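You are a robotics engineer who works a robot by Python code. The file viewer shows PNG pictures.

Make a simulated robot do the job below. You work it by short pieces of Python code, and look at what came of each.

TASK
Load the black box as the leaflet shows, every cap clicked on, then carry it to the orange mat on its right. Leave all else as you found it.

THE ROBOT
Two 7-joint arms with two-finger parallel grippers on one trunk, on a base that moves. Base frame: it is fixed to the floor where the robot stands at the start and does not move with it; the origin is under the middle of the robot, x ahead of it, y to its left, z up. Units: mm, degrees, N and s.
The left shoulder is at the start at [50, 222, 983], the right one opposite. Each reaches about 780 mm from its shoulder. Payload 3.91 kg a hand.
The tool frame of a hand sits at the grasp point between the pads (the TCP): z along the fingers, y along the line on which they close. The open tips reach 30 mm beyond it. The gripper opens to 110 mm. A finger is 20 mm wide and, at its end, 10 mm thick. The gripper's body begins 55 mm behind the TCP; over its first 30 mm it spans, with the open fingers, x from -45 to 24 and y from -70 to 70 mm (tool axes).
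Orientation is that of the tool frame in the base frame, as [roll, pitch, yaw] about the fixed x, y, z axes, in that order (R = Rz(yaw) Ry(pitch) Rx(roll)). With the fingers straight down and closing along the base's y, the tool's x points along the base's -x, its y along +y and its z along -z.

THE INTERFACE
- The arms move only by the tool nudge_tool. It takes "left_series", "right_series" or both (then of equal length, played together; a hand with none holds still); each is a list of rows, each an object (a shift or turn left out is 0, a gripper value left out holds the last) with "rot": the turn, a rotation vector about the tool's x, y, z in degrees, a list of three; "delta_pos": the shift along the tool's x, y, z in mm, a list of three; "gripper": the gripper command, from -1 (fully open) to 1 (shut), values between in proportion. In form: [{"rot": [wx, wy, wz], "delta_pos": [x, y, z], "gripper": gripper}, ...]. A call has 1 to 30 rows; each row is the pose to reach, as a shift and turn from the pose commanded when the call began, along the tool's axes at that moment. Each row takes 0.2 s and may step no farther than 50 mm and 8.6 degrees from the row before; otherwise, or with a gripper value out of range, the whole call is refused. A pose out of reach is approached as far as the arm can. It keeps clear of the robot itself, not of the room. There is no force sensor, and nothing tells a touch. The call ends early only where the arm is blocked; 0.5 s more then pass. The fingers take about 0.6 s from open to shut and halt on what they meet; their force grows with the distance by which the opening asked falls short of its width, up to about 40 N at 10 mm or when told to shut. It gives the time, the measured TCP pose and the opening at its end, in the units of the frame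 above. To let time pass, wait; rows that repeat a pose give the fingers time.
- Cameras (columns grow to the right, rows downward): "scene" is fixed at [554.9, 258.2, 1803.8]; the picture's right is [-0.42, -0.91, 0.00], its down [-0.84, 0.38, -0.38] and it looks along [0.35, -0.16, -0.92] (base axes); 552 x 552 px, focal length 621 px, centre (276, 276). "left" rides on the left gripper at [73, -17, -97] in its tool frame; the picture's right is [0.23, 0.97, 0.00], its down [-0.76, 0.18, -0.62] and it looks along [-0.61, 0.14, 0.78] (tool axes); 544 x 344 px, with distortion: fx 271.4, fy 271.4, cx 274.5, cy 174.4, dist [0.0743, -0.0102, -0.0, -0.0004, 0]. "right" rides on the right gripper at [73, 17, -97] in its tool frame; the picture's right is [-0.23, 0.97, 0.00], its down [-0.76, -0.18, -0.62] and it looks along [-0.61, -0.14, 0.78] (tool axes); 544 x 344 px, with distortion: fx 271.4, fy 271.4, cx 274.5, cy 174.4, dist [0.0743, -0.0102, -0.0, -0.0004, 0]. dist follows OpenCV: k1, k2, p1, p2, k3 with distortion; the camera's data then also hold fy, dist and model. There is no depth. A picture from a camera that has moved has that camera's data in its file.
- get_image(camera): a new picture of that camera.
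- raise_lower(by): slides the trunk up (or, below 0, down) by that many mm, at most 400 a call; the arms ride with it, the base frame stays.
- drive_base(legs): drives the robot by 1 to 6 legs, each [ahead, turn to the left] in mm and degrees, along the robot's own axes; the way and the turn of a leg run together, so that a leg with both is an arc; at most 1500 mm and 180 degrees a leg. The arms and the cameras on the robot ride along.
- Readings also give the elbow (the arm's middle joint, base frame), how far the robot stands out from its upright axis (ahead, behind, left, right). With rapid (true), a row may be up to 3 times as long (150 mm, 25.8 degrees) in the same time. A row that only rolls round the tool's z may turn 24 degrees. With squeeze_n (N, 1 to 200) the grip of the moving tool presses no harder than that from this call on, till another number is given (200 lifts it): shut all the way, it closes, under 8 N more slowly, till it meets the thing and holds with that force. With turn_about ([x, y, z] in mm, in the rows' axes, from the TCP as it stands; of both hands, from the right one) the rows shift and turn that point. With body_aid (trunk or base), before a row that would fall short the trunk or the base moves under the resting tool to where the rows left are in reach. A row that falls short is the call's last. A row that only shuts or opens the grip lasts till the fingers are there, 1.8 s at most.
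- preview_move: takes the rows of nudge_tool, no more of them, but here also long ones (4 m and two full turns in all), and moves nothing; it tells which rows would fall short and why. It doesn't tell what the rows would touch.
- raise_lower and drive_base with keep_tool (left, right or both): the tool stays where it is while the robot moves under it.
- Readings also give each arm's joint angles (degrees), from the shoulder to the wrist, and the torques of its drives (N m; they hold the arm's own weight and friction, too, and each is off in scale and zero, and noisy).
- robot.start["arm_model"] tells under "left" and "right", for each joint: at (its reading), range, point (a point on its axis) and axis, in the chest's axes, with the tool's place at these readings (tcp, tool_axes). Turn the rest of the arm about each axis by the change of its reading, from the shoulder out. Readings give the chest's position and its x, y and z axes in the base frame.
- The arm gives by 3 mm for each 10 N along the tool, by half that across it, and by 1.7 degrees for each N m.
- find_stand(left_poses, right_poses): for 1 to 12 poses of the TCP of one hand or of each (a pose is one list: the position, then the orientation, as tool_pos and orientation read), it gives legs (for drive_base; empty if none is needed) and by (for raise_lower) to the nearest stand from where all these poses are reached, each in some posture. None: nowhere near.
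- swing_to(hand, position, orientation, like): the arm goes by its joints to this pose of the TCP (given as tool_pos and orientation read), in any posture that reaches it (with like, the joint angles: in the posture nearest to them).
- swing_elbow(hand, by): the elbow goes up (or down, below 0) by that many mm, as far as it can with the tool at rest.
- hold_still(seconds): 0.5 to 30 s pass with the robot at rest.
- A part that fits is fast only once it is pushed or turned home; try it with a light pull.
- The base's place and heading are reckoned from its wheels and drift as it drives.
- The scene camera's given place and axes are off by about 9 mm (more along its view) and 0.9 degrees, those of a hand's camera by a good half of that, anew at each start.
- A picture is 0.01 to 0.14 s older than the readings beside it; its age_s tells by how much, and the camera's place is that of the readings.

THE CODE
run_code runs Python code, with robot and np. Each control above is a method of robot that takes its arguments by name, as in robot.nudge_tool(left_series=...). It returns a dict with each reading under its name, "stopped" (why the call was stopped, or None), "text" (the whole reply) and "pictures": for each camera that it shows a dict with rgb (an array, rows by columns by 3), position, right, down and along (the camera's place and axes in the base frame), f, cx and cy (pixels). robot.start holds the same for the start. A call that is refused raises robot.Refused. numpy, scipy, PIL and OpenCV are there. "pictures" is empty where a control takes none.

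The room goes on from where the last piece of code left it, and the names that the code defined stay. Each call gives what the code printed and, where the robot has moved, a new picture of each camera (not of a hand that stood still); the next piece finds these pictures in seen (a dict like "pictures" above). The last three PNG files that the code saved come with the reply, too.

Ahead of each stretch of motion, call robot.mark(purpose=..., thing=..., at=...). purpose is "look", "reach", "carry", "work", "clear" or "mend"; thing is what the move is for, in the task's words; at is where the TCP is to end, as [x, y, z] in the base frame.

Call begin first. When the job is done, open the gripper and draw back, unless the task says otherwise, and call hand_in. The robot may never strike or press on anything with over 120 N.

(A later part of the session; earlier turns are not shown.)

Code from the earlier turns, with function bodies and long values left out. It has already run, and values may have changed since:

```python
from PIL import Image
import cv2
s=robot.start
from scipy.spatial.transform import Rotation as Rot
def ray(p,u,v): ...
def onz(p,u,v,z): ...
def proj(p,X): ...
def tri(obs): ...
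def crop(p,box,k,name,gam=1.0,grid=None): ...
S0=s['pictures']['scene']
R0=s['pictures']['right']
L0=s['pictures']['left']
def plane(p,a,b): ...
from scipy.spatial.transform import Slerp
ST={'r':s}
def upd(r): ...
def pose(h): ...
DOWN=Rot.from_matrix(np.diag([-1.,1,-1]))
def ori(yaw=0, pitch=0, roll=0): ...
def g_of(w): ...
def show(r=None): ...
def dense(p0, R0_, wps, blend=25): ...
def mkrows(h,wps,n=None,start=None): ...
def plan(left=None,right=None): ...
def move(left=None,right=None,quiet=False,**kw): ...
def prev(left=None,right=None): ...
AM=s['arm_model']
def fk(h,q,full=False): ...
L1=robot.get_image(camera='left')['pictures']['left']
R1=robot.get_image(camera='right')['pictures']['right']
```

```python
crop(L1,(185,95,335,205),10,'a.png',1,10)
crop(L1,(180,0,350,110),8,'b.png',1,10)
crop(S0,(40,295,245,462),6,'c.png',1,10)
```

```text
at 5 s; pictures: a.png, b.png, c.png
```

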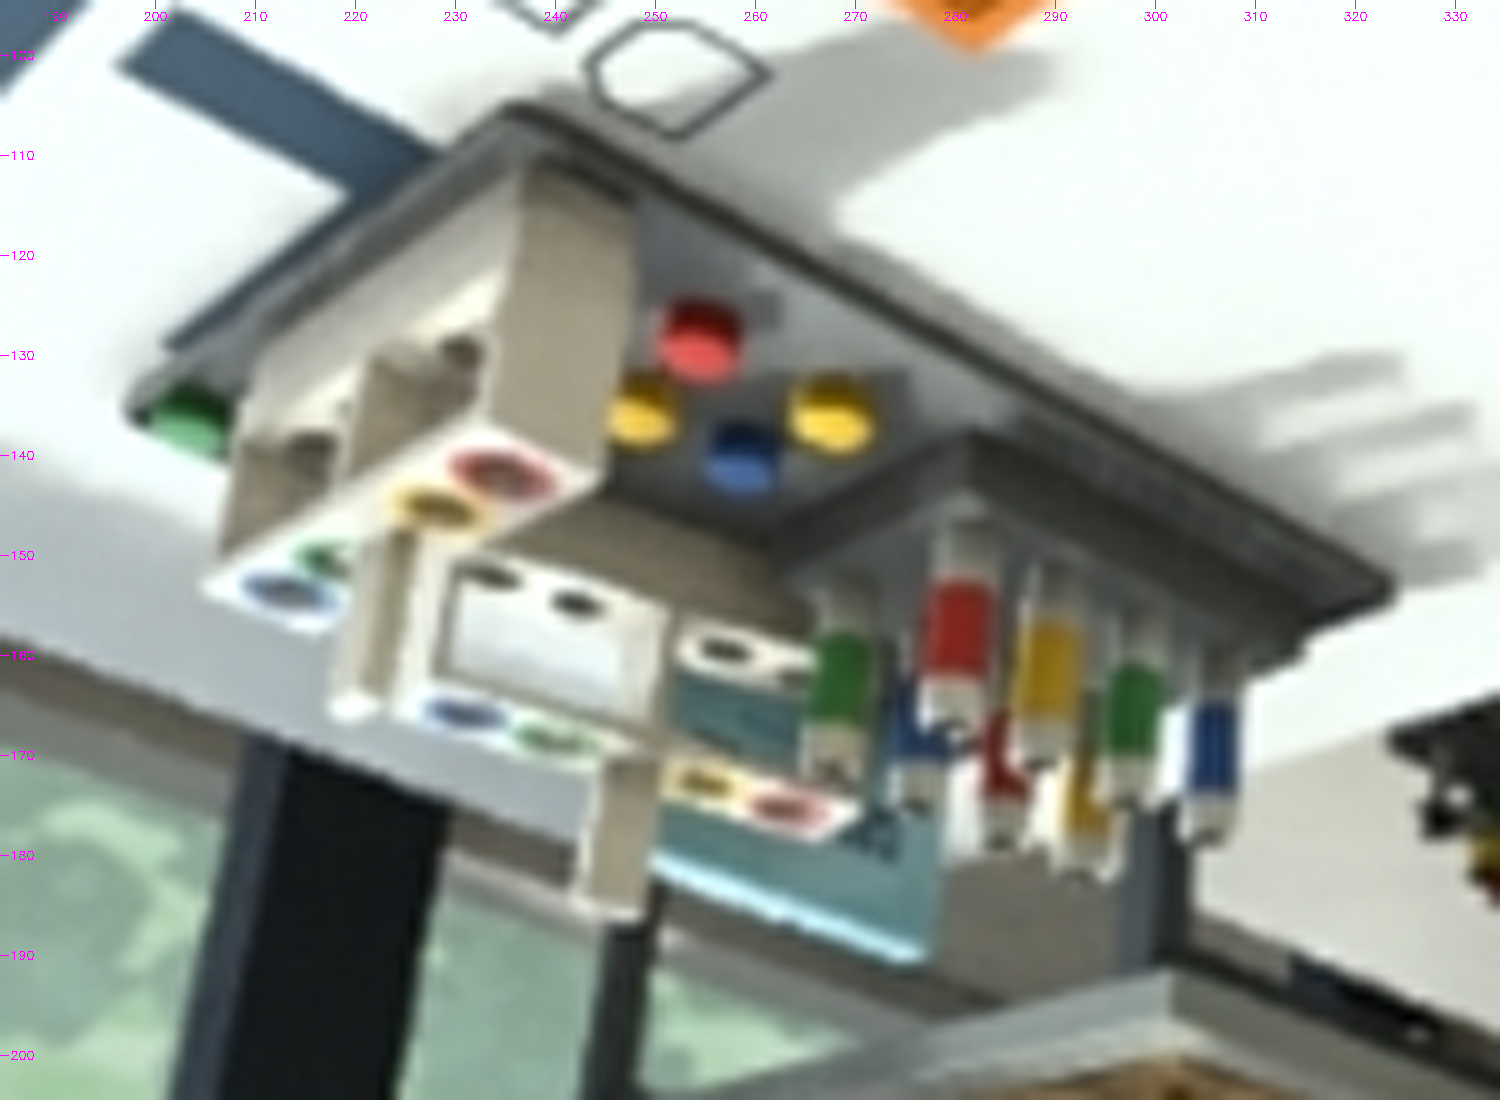

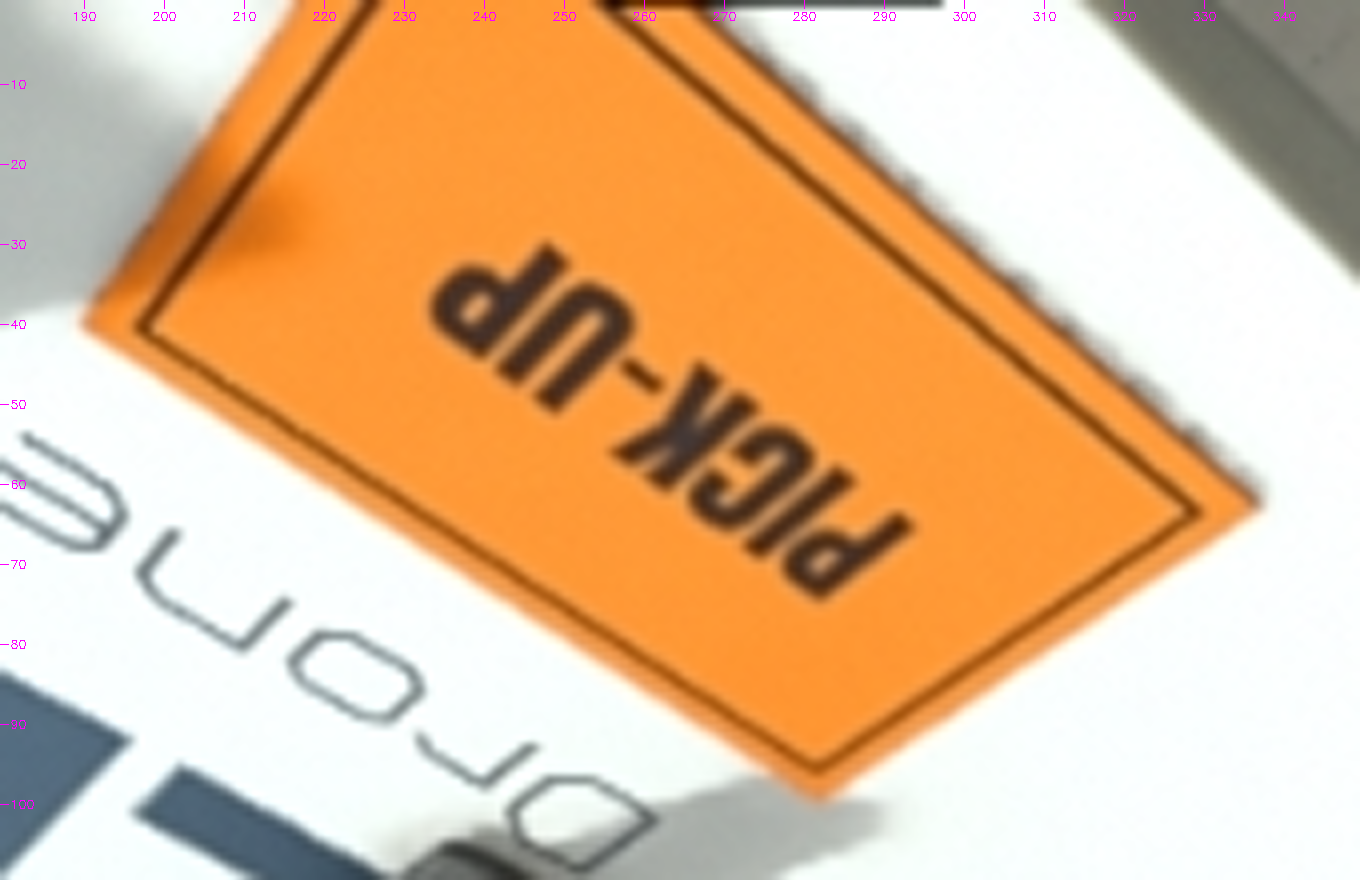

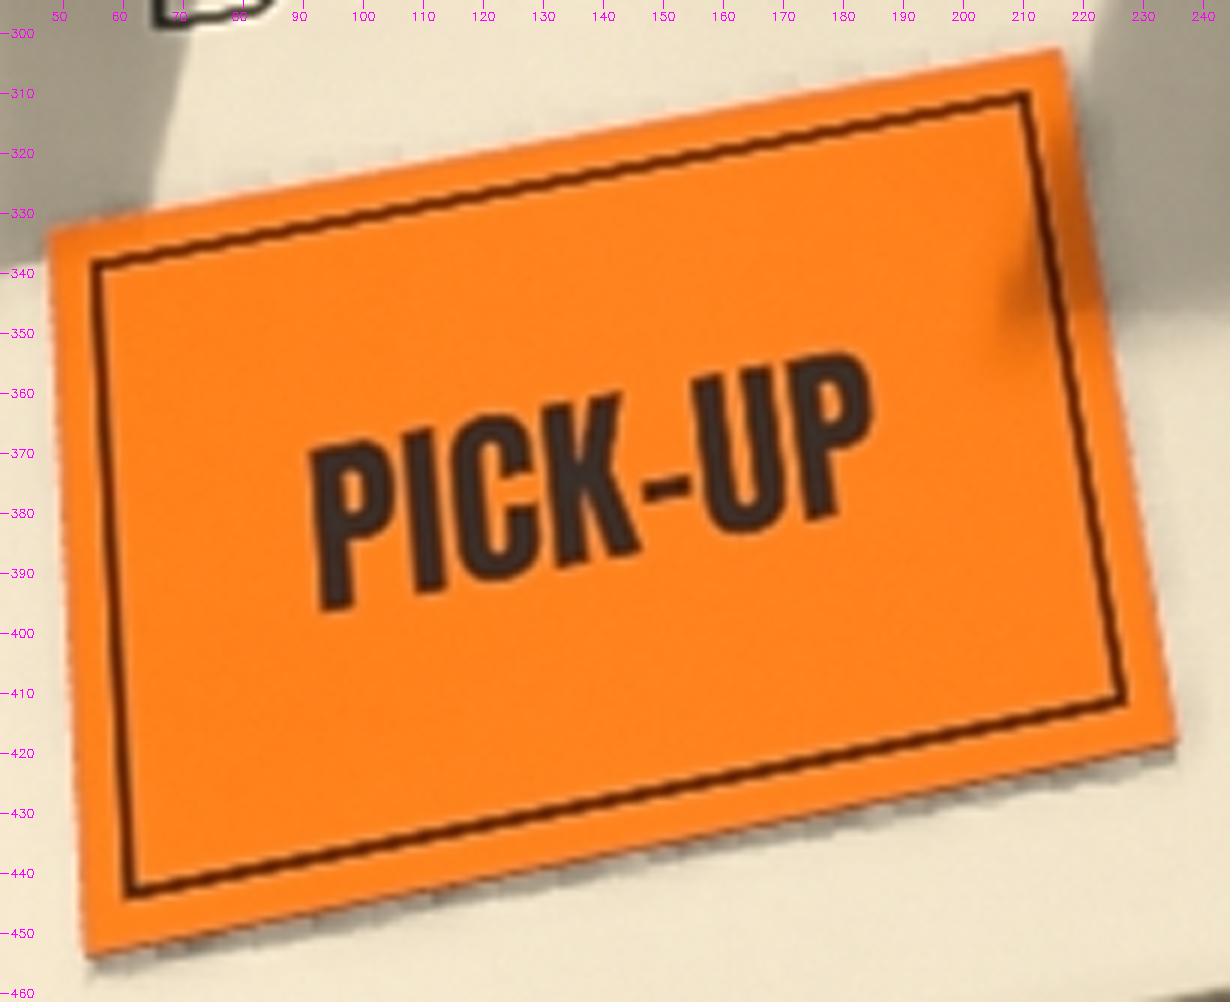

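```python
pairs=dict(TL=((55.5,338.7),(281.6,95.8)),TR=((210.3,310.5),(197.3,40.5)),BL=((61.2,443.5),(329,63.5)),
 redring=((48.1,214.3),(234.8,142.0)),yelring=((47.6,195.3),(228.5,145.3)),bluering=((45.6,145),(213.5,153.7)),
 redcap=((21.7,237),(254.5,130.5)),yelcap=((13.7,210.5),(248.5,137)),greencap=((69,134.7),(203,137.5)),tab=((34,157.5),(220,165)))
for k,(a,b) in pairs.items(): print(k,*tri([(S0,*a),(L1,*b)]))
z=770
for k,q in dict(corner=(447.5,124),trayFL=(323.5,153),trayFR=(236,105),trayBR=(197,135),backL=(330,185),leftedge=(380,155),blockFR=(282,138)).items(): print(k,onz(L1,*q,z))
print('R corners',onz(R1,71.5,45,z),onz(R1,304.5,177,z))
for k,q in dict(r=(279,167),y=(288.5,170),g=(297.5,174),b=(305.5,177.5),g2=(268,171),b2=(276.5,174.5),r2=(285,178),y2=(293,181)).items(): print(k,onz(L1,*q,880))
print('pack',onz(L1,276,190,880),onz(L1,250,181.5,880),'rack2',onz(L1,231,166,860),onz(L1,263,175,860))
```

```text
TL [999.1 471.  765.1] [6.8, 6.8]
TR [930.4 210.4 773. ] [3.1, 3.1]
BL [825.8 512.9 765.2] [8.7, 8.7]
redring [1172.5  398.8  866.2] [4.5, 4.5]
yelring [1208.6  388.8  866.3] [4.6, 4.6]
bluering [1309.7  363.1  865.9] [4.1, 4.1]
redcap [1202.8  468.8  782.3] [4.9, 4.9]
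yelcap [1263.3  468.4  780.7] [4.3, 4.3]
greencap [1383.9  323.9  778.6] [4.5, 4.5]
tab [1243.4  380.4  928.8] [3.9, 3.9]
corner [835.9 942.5 770. ]
trayFL [1215.   768.9  770. ]
trayFR [1117.1  363.4  770. ]
trayBR [1396.9  296.9  770. ]
backL [1491.  1009.1  770. ]
leftedge [1096.1  946.4  770. ]
blockFR [1210.7  577.1  770. ]
R corners [ 447.3 -731.5  770. ] [1364.4 -955.6  770. ]
r [1229.1  586.7  880. ]
y [1230.2  627.4  880. ]
g [1241.3  673.   880. ]
b [1251.1  715.3  880. ]
g2 [1291.7  571.1  880. ]
b2 [1301.4  612.8  880. ]
r2 [1311.5  656.4  880. ]
y2 [1318.5  697.7  880. ]
pack [1473.2  696.8  880. ] [1453.3  559.9  880. ] rack2 [1391.3  450.2  860. ] [1391.3  591.6  860. ]
at 5 s; pictures: none, as the robot has not moved
```

```python
def f3(X,Y): return 543.5-X/3,343.5-Y/3
for k,q in dict(Hpad=(230,625),Hpad2=(370,590),shelfL=(0,720),shelfR=(430,600),leg=(440,1030),tile=(110,800)).items(): print(k,onz(L1,*f3(*q),0))
for k,q in dict(tab2corner=(725,435),tab2back=(910,400),tab2left=(465,335)).items(): print(k,onz(L1,*f3(*q),750),onz(L1,*f3(*q),900))
for k,q in dict(low=(620,437),low2=(715,475)).items(): print(k,onz(L1,*f3(*q),200))
print('leg dir',onz(L1,*f3(430,800),720), 'R leg',onz(R0,177,30,0))
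def P6(p,R): return [float(x) for x in p]+[float(x) for x in R.as_euler('xyz',degrees=True)]
for nme,ps in dict(near=[P6([1203,469,800],ori(-13))],far=[P6([1384,324,800],ori(-13))],pack=[P6([1440,620,880],ori(-13))],box=[P6([780,-50,900],ori(-13))]).items():
    for h in('left','right'):
        r=robot.find_stand(**{h+'_poses':ps});print(nme,h,r['text'][:300])
```

```text
Hpad [1522.9 2317.1    0. ]
Hpad2 [1842.7 2215.1    0. ]
shelfL [1064.  2293.7    0. ]
shelfR [1898.7 2039.8    0. ]
leg [1016.6  984.8    0. ]
tile [1041.8 1874.1    0. ]
tab2corner [1856.4 1061.2  750. ] [1440.4  817.   900. ]
tab2back [2505.5  867.8  750. ] [1904.4  678.7  900. ]
tab2left [2111.  2083.8  750. ] [1622.4 1548.   900. ]
low [3031.1 2251.6  200. ]
low2 [2919.2 1715.9  200. ]
leg dir [807.1 719.5 720. ] R leg [ 578.7 -592.7    0. ]
near left legs: [[0.0, 40.6], [691.5, 0.0], [0.0, -100.6]]
by: -100.0
near right legs: [[0.0, 40.6], [691.5, 0.0], [0.0, 19.4]]
by: -200.0
far left legs: None
by: None
far right legs: None
by: None
pack left legs: [[0.0, 43.2], [822.5, 0.0], [822.5, 0.0], [0.0, -133.2]]
by: -100.0
pack right legs: [[0.0, 46.8], [822.5, 0.0], [822.5, 0.0], [0.0, -46.8]]
by: 0.0
box left legs: [[0.0, -26.6], [335.4, 0.0], [0.0, 26.6]]
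by: 0.0
box right legs: [[0.0, 14.0], [309.2, 0.0], [0.0, -14.0]]
by: 0.0
at 5 s; pictures: scene
```

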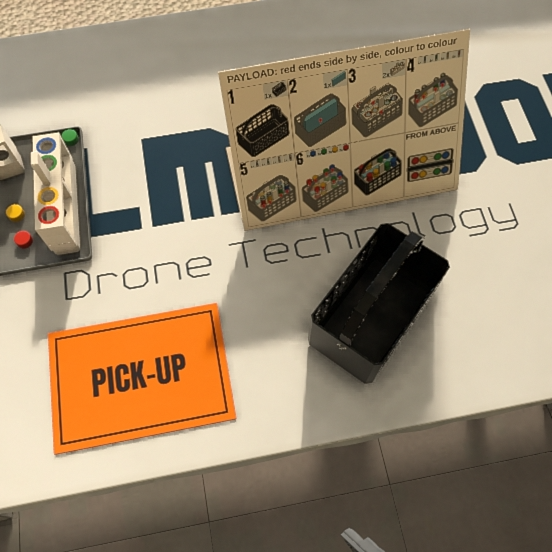

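```python
from scipy.optimize import least_squares
def bx(X,Y): return X/8+294.5,Y/8+209.5
# box model: centre, angle, half length a, half width b, chamfer c, height h
obs=[((-1,0,1,1,1),bx(142,893)),((-1,1,1,0,1),bx(131,845)),((-1,0,-1,1,1),bx(640,1236)),((-1,1,-1,0,1),bx(700,1232)),
     ((1,1,1,0,1),bx(688,120)),((1,0,1,1,1),bx(745,110)),((1,0,-1,1,1),bx(1220,402)),((1,1,-1,0,1),bx(1238,455)),
     ((-1,0,1,1,0),bx(118,1080)),((-1,0,-1,1,0),bx(560,1386)),((-1,1,-1,0,0),bx(615,1380))]
def bpt(x,u,v,z): 
    c,sn=np.cos(x[2]),np.sin(x[2]);return np.array([x[0]+u*c-v*sn,x[1]+u*sn+v*c,z])
def res(x):
    o=[]
    for (sa,ca,sb,cb,t),q in obs:
        o+=list(proj(S0,bpt(x,sa*(x[3]-ca*x[5]),sb*(x[4]-cb*x[5]),765+t*x[6]))[0]-q)
    return o
f=least_squares(res,[790,-45,-1.1,105,60,6,85]);xb=f.x;print(xb,np.degrees(xb[2]),np.array(res(xb)))
nrm=np.array([-np.sin(xb[2]),np.cos(xb[2]),0]);ax=np.array([np.cos(xb[2]),np.sin(xb[2]),0])
for a,b in [((935,175),(1015,222)),((878,238),(957,285)),((570,655),(657,705)),((478,790),(560,843)),((372,985),(452,1040)),((357,1025),(445,1085))]:
    m=(np.array(bx(*a))+np.array(bx(*b)))/2
    o,d=ray(S0,*m);t=(np.array([xb[0],xb[1],0])-o)@nrm/(d@nrm);X=o+t*d
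    print('handle',X,(X-[xb[0],xb[1],0])@ax,np.linalg.norm(onz(S0,*bx(*a),X[2])-onz(S0,*bx(*b),X[2])))
TH=np.radians(-13.3);eD=np.array([np.cos(TH),np.sin(TH),0]);eL=np.array([-np.sin(TH),np.cos(TH),0]);O=np.array([447,-731,0])
def DL(D,L,z=0): return O+D*eD+L*eL+[0,0,z]
def toDL(p): p=np.array(p)-O;return np.array([p@eD,p@eL,p[2]])
# floor map from the pictures
Ds=np.arange(1400,-1200,-4);Ls=np.arange(3200,-200,-4)
G=np.array([DL(d,l) for d in Ds for l in Ls])
outs=[]
for p in (L0,L1):
    uv=proj(p,G);dep=(G-p['position'])@p['along'];nr=np.linalg.norm(G-p['position'],axis=1)
    uv[dep/nr<0.6]=-10
    m=cv2.remap(p['rgb'],uv[:,0].reshape(len(Ds),-1).astype(np.float32),uv[:,1].reshape(len(Ds),-1).astype(np.float32),cv2.INTER_LINEAR)
    m=((m/255.)**.7*255).astype(np.uint8)
    cv2.rectangle(m,(int((3200-1718)/4),int((1400-940)/4)),(800,350),(255,0,0),1)
    outs.append(m)
Image.fromarray(np.hstack(outs)).save('floor.png')
```

```text
[807.2 -40.   -1.1 106.9  65.2   8.2 122.9] -60.986118126084726 [ 0.6  0.7  0.7 -0.3  0.2  0.6  0.3  0.  -0.  -0.8 -0.3 -0.5  0.   0.4 -0.4  0.3 -0.3 -0.4 -0.4  0.  -0.6 -0.2]
handle [ 843.3 -105.   966.5] 74.30071312667835 17.21701262299475
handle [829.9 -80.9 985.5] 46.746004658967536 16.594750659955228
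handle [780.8   7.7 985.4] -54.519656826346065 17.503321640823042
handle [767.   32.6 978.3] -83.01276557257361 17.020761877503332
handle [755.8  52.7 921.3] -105.97581196524898 17.80342752710584
handle [757.2  50.2 886. ] -103.16609966540867 20.228436441106492
at 5 s; pictures: floor.png
```

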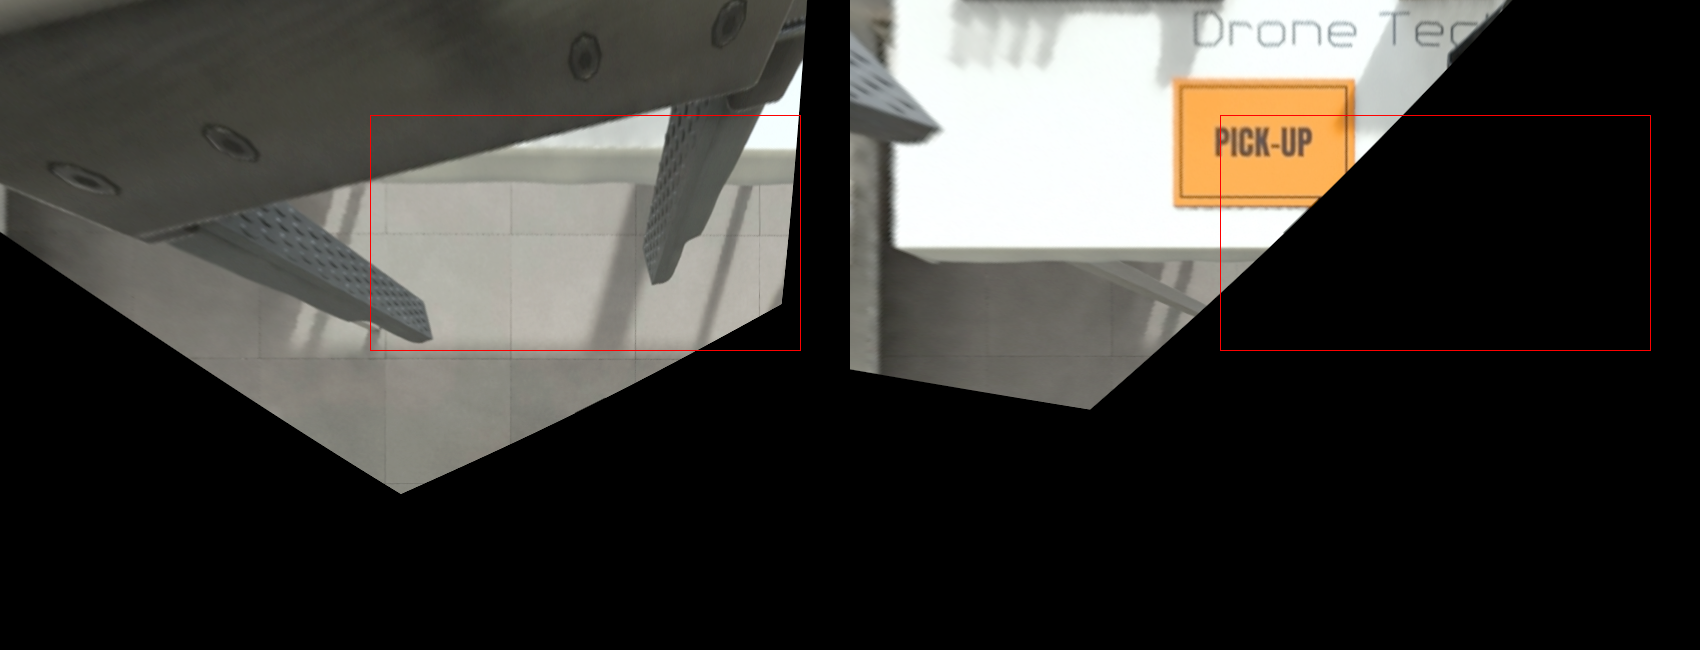

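```python
def pic(c):
    r=robot.get_image(camera=c);p=dict(r['pictures'][c])
    if c!='scene':
        src=r if (c+'_tool_pos') in r else ST['r']
        p['tp']=np.array(src[c+'_tool_pos'],float);p['tR']=Rot.from_euler('xyz',src[c+'_orientation'],degrees=True);p['w']=src[c+'_width'];p['h']=c
    return p
robot.mark(purpose='reach',thing='black box',at=[807,-40,985])
show(upd(robot.drive_base(legs=[[235,20]])))
R2=pic('right');L2=pic('left');S2=pic('scene')
r=move(right=[dict(p=[790,-10,1110],R=ori(-61),w=60)])
R3=pic('right')
crop(R3,(0,0,544,344),3,'r.png',0.6,50)
crop(L2,(0,0,544,344),3,'l.png',1,50)
```

```text
t 6.9 stopped None base [228.3, 41.1, 19.8] chest [228.9, 40.6, 1181.7]
  left [617.8, 443.5, 1229.8] [-179.9, 30.0, -145.6] w 110.1 q [118.2, 48.2, -86.8, 97.6, -95.2, 98.1, -118.1] elb [309.8, 525.3, 1285.4]
  right [819.2, -37.6, 1231.2] [-179.7, 27.0, 161.9] w 109.9 q [120.3, 39.6, -93.7, 82.4, -96.0, 103.4, -104.5] elb [608.7, -245.5, 1303.3]
t 8.8 stopped None base [228.8, 41.2, 19.8] chest [229.2, 40.2, 1181.8]
  left [617.9, 443.3, 1230.1] [180.0, 30.0, -145.6] w 110.1 q [118.2, 48.2, -86.8, 97.6, -95.2, 98.1, -118.1] elb [312.8, 525.7, 1281.9]
  right [791.4, -8.4, 1110.2] [-179.9, -0.4, 119.0] w 59.6 q [104.9, 40.1, -91.1, 78.7, -80.1, 100.4, -60.1] elb [629.9, -239.5, 1242.6]
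at 9 s; pictures: scene, right, left, r.png, l.png
```

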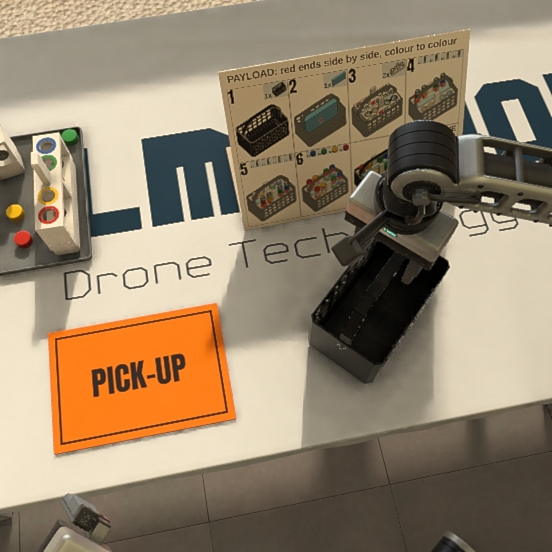

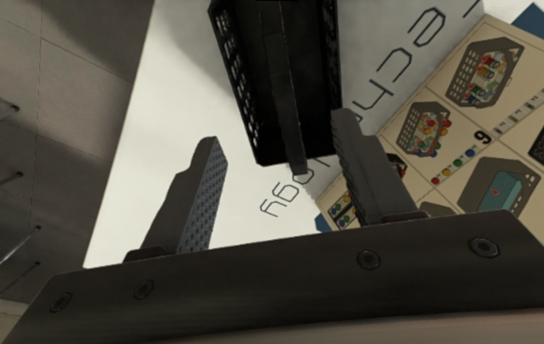

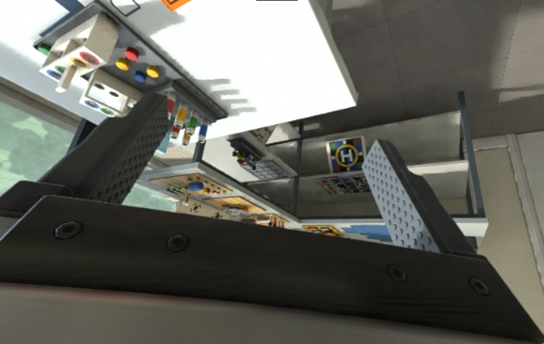

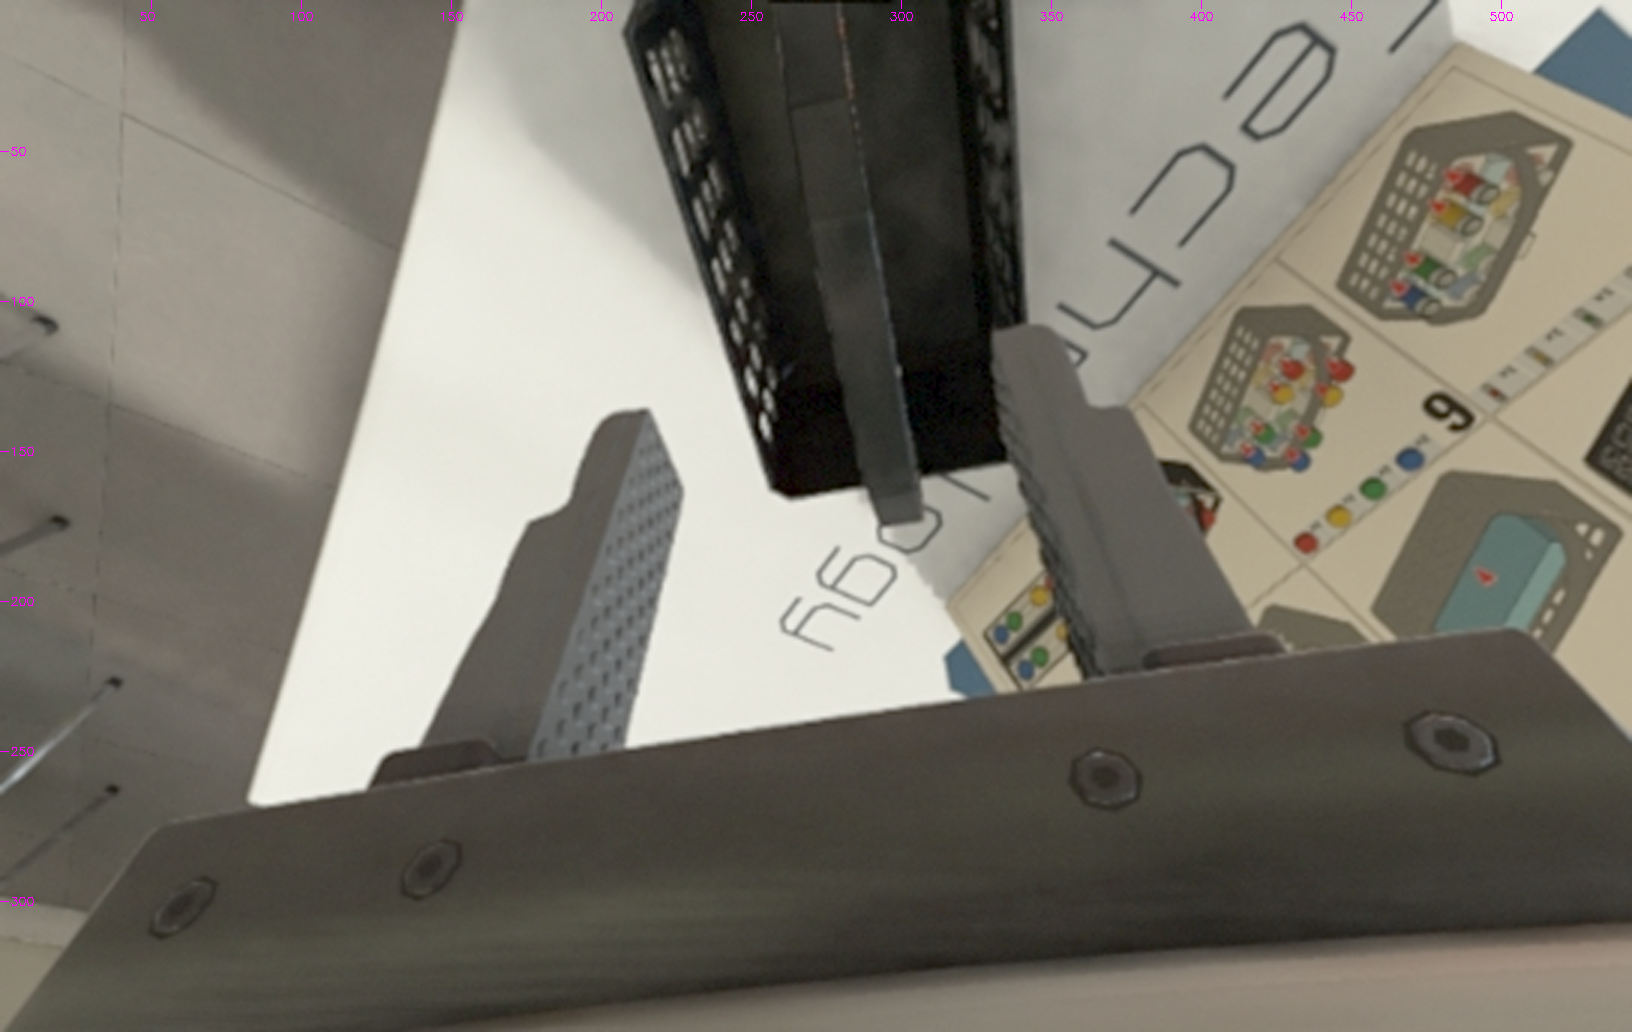

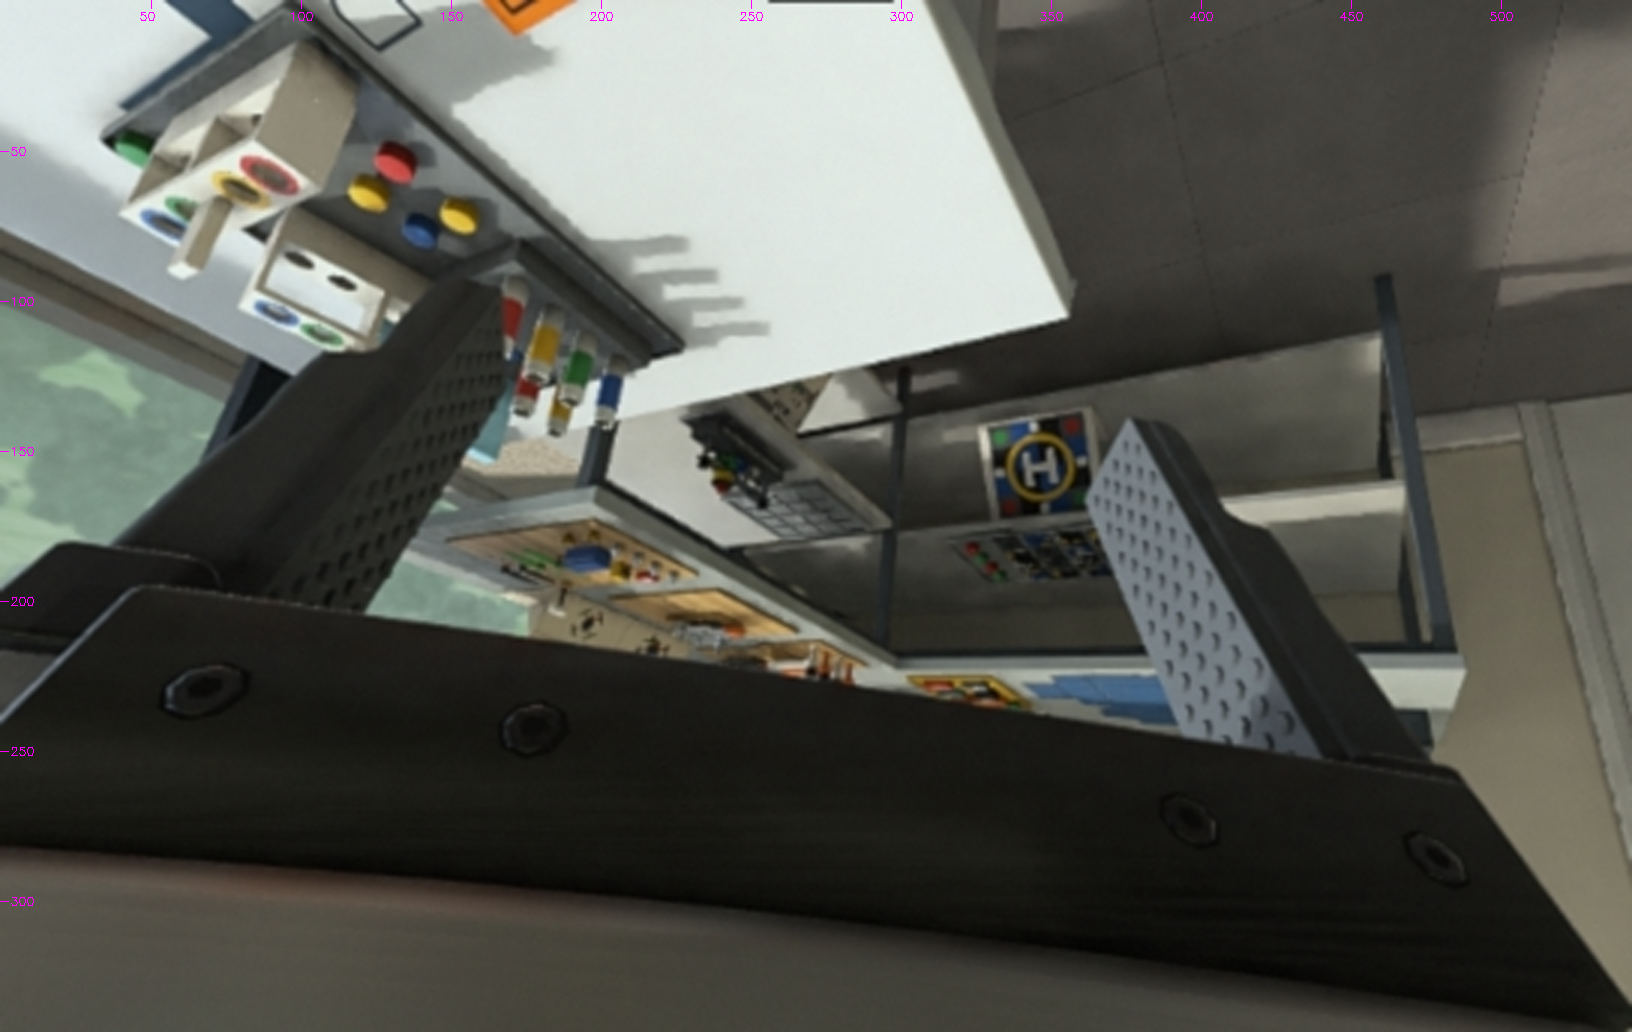

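```python
hp=[((935,175),(1015,222)),((878,238),(957,285)),((570,655),(657,705)),((478,790),(560,843))]
for (a,b),q in zip(hp,[(300,173.5),(297,165.5),(280,72.5),(272.5,34)]):
    m=(np.array(bx(*a))+np.array(bx(*b)))/2
    print(*tri([(S0,*m),(R3,*q)]))
for a,q in [((1220,402),(263,166)),((1238,455),(256.5,163)),((700,1232),(207.5,11))]:
    print('rim',*tri([(S0,*bx(*a)),(R3,*q)]))
print('leafR',*tri([(S0,457,188),(R3,315,200)]),'leafL',*tri([(S0,244.5,229.5),(R3,485,14)]))
crop(R3,(195,0,365,190),7,'r.png',0.45,10)
crop(R2,(0,0,544,344),3,'r2.png',0.8,50)
print('tab2 corner',*tri([(L1,*f3(725,435)),(L2,199,168)]))
print('table corner',*tri([(L1,446,128),(L2,356,105.5)]))
```

```text
[ 843.9 -101.7  975.7] [3.6, 3.6]
[830.2 -77.  997.6] [4.1, 4.1]
[803.8 -22.9 903.1] [5.1, 5.1]
[787.5   6.7 894.5] [3.1, 3.1]
rim [ 815.4 -165.4  885.8] [5.2, 5.2]
rim [ 805.3 -165.5  881.1] [5.7, 5.7]
rim [710.8  -3.3 832.2] [3.6, 3.6]
leafR [ 964.7 -305.2  777.7] [2.8, 2.8] leafL [1076.6   83.   737. ] [10.1, 10.1]
tab2 corner [1418.   805.3  906.4] [1.9, 1.9]
table corner [ 886.3 1007.6  734.4] [4.8, 4.8]
at 9 s; pictures: r.png, r2.png
```

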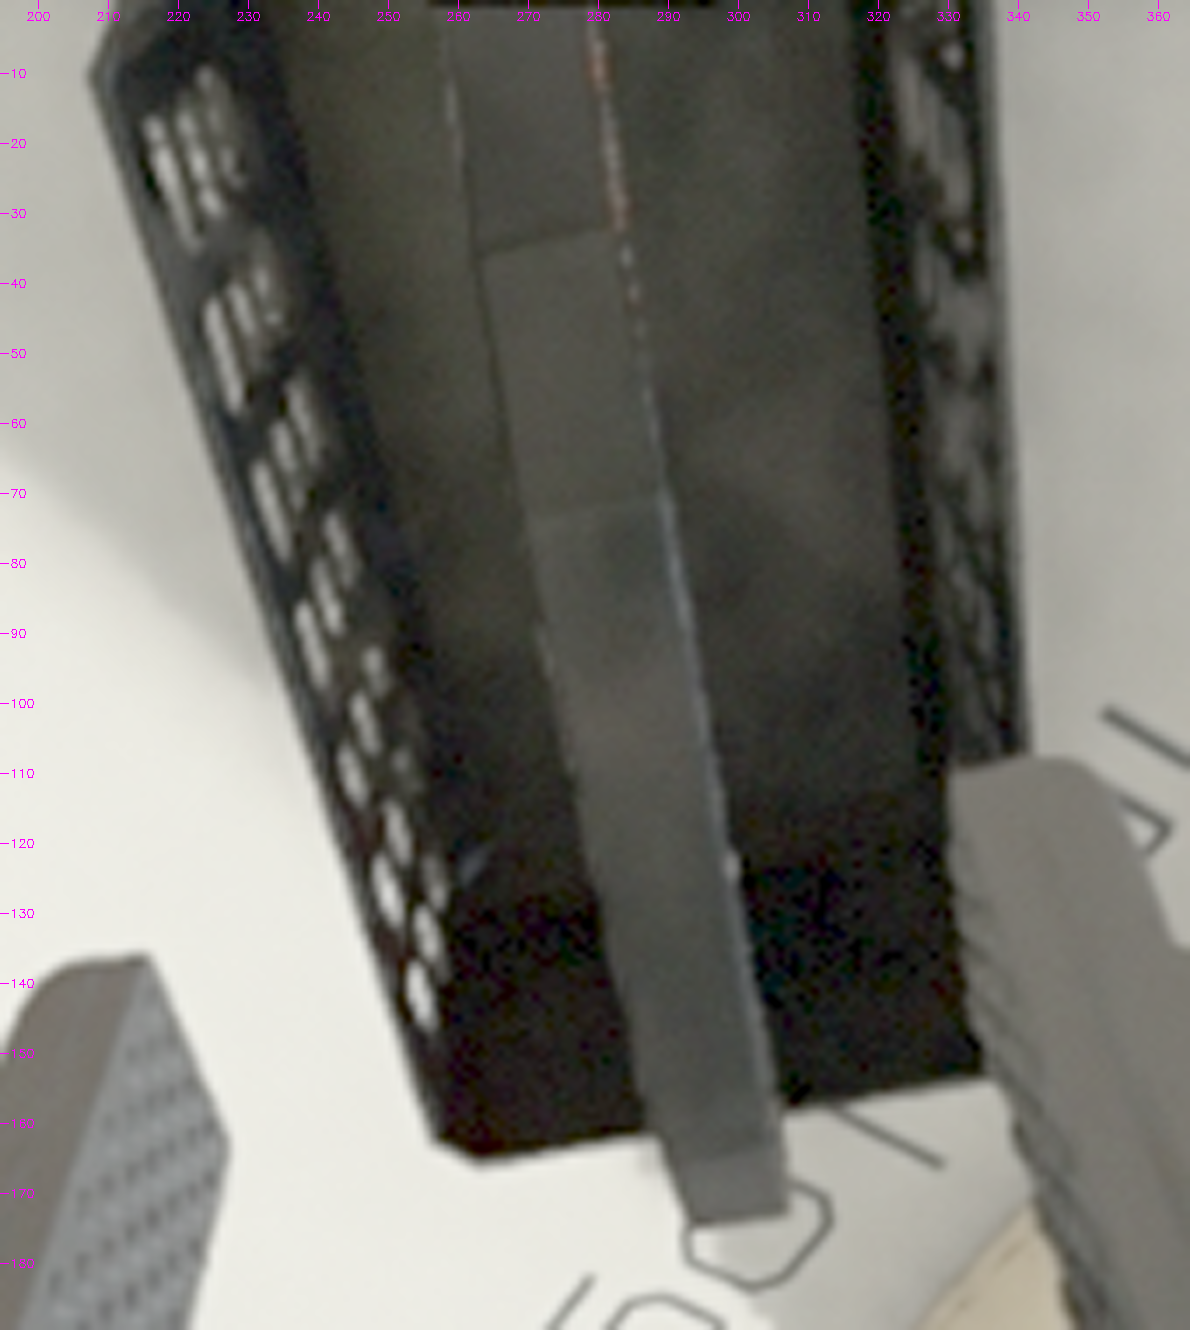

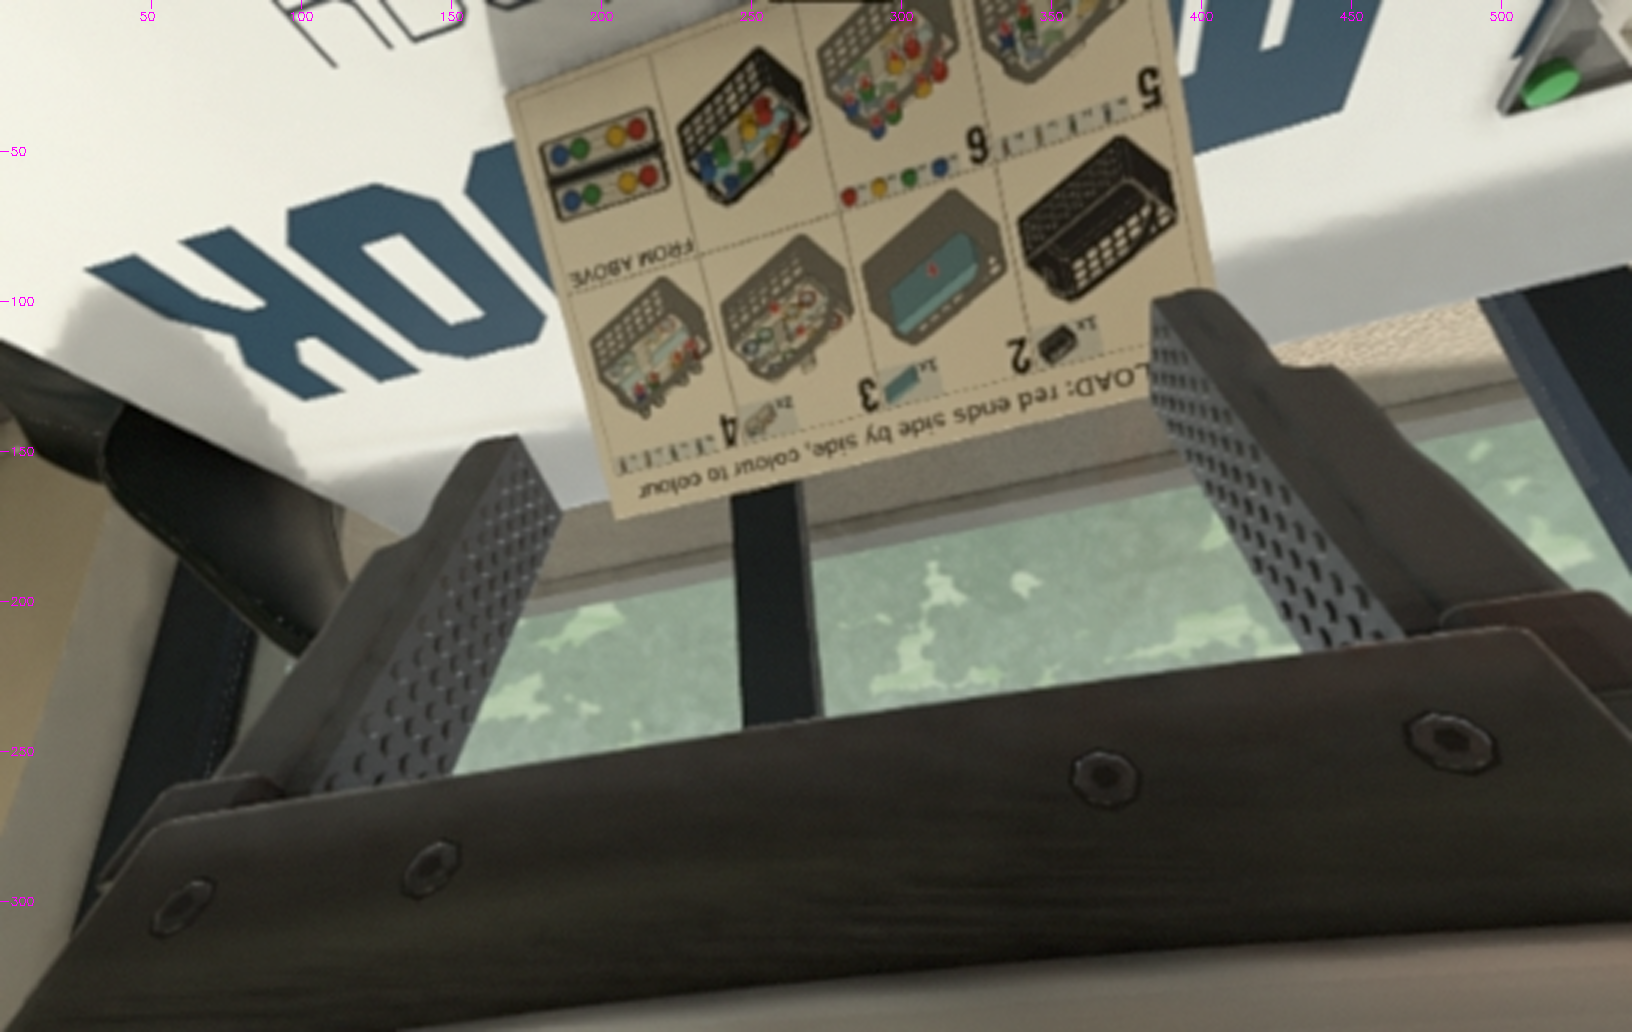

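```python
for z in (865,885):
    print(z,[onz(R3,*q,z) for q in [(207.5,11),(256.5,163),(263,166),(335,153.5),(336.5,1),(342,107)]])
print([onz(R3,*q,965) for q in [(268,0),(272.5,34),(280,72.5),(297,165.5)]])
r=move(right=[dict(p=[800,-38,1040],R=ori(-61),w=45)])
R4=pic('right')
crop(R4,(150,0,400,250),5,'r.png',0.45,10)
```

```text
865 [array([715.3,  -0.7, 865. ]), array([ 811.9, -181.2,  865. ]), array([ 823.1, -184.1,  865. ]), array([ 922. , -131.7,  865. ]), array([844.5,  45.2, 865. ]), array([900.5, -60.5, 865. ])]
885 [array([718.5,   3.1, 885. ]), array([ 809.6, -166.9,  885. ]), array([ 820.1, -169.6,  885. ]), array([ 913.2, -120.3,  885. ]), array([840.2,  46.3, 885. ]), array([893. , -53.2, 885. ])]
[array([774. ,  37.7, 965. ]), array([783.1,  17.3, 965. ]), array([797.3,  -9.5, 965. ]), array([ 844.2, -100.7,  965. ])]
t 9.7 stopped None base [228.8, 41.2, 19.8] chest [229.1, 40.4, 1181.8]
  left [617.9, 443.5, 1230.1] [-179.9, 30.0, -145.6] w 110.1 q [118.2, 48.2, -86.8, 97.6, -95.2, 98.1, -118.1] elb [312.8, 525.7, 1281.9]
  right [800.2, -36.6, 1039.6] [179.8, 0.2, 119.0] w 44.5 q [98.0, 45.7, -93.3, 82.7, -85.0, 93.0, -62.6] elb [624.0, -265.0, 1211.0]
at 10 s; pictures: scene, right, r.png
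```

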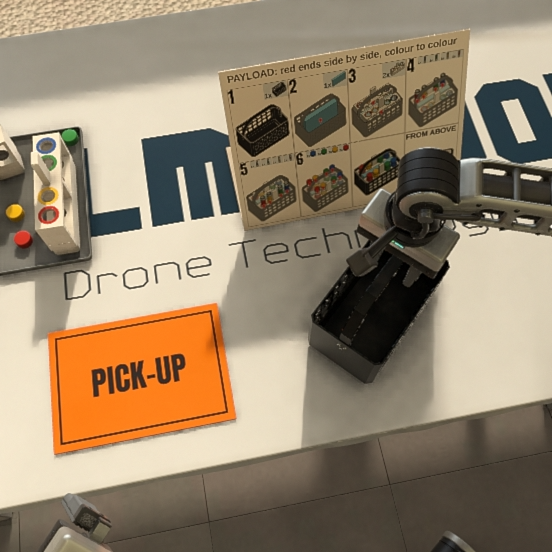

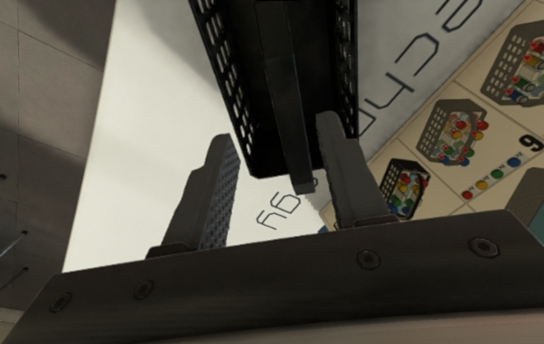

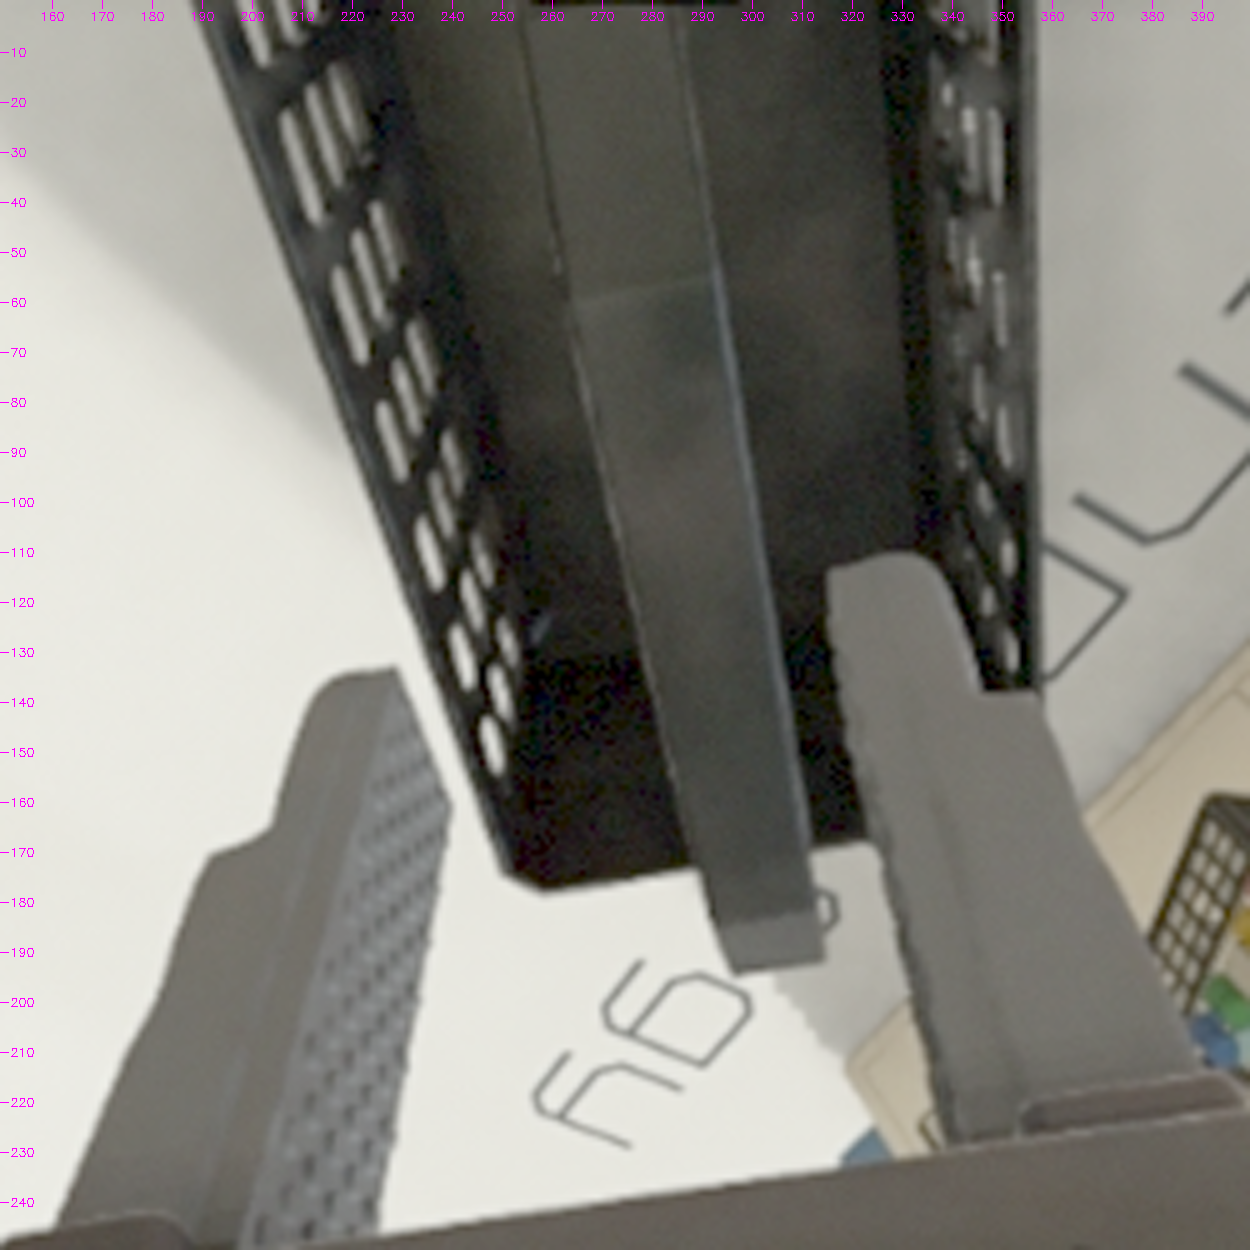

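```python
for n_,a,b in [('h near L',(270,73.2),(264,60.5)),('h near R',(289,70.5),(292.3,55)),('far L',(290,166),(293.5,184.5)),('far R',(305.5,163.5),(311.5,181.5)),('end L',(293,175),(296.5,194.3)),('end R',(306.7,173),(314.2,191.5)),('rim',(256.5,162.5),(250.3,174.5)),('rim2',(263,166),(258.3,178.2)),('y tail',(277.5,216.5),(276,229))]:
    print(n_,*tri([(R3,*a),(R4,*b)]))
for z in (975,985):print([onz(R4,*q,z) for q in [(264,60.5),(292.3,55),(293.5,184.5),(311.5,181.5)]])
```

```text
h near L [791.  -24.1 929.6] [0.8, 0.8]
h near R [808.1 -13.8 937.1] [0.0, 0.0]
far L [ 835.9 -100.6  969.1] [0.1, 0.1]
far R [852.1 -97.3 963.4] [1.0, 1.0]
end L [ 846.6 -121.2  956.3] [0.2, 0.2]
end R [ 862.4 -116.6  952.7] [0.2, 0.2]
rim [ 807.8 -157.9  896.4] [0.2, 0.2]
rim2 [ 819.1 -166.6  889.1] [0.3, 0.3]
y tail [ 908.7 -396.4  759.6] [0.7, 0.7]
[array([788.3, -11.7, 975. ]), array([802.9,  -4.6, 975. ]), array([834. , -95.9, 975. ]), array([846.6, -89.1, 975. ])]
[array([787.8,  -8.9, 985. ]), array([801.5,  -2.2, 985. ]), array([830.7, -87.9, 985. ]), array([842.6, -81.5, 985. ])]
at 10 s; pictures: none, as the robot has not moved
```

```python
r=move(right=[dict(p=[817,-49,1015],R=ori(-62),w=45),dict(p=[818,-51,982],v=25)],quiet=True)
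R5=pic('right');show()
crop(R5,(150,0,400,250),5,'r.png',0.45,10)
```

```text
t 10.7 stopped None base [228.8, 41.2, 19.8] chest [229.2, 40.9, 1179.4]
  left [618.0, 443.3, 1230.2] [-179.9, 30.0, -145.6] w 110.1 q [118.5, 48.0, -86.6, 97.1, -95.0, 98.4, -118.3] elb [310.7, 524.6, 1281.3]
  right [817.8, -53.4, 981.6] [179.7, 0.3, 117.9] w 44.5 q [94.1, 46.4, -97.7, 79.5, -86.6, 85.6, -65.7] elb [625.1, -269.4, 1194.9]
at 11 s; pictures: scene, right, r.png
```

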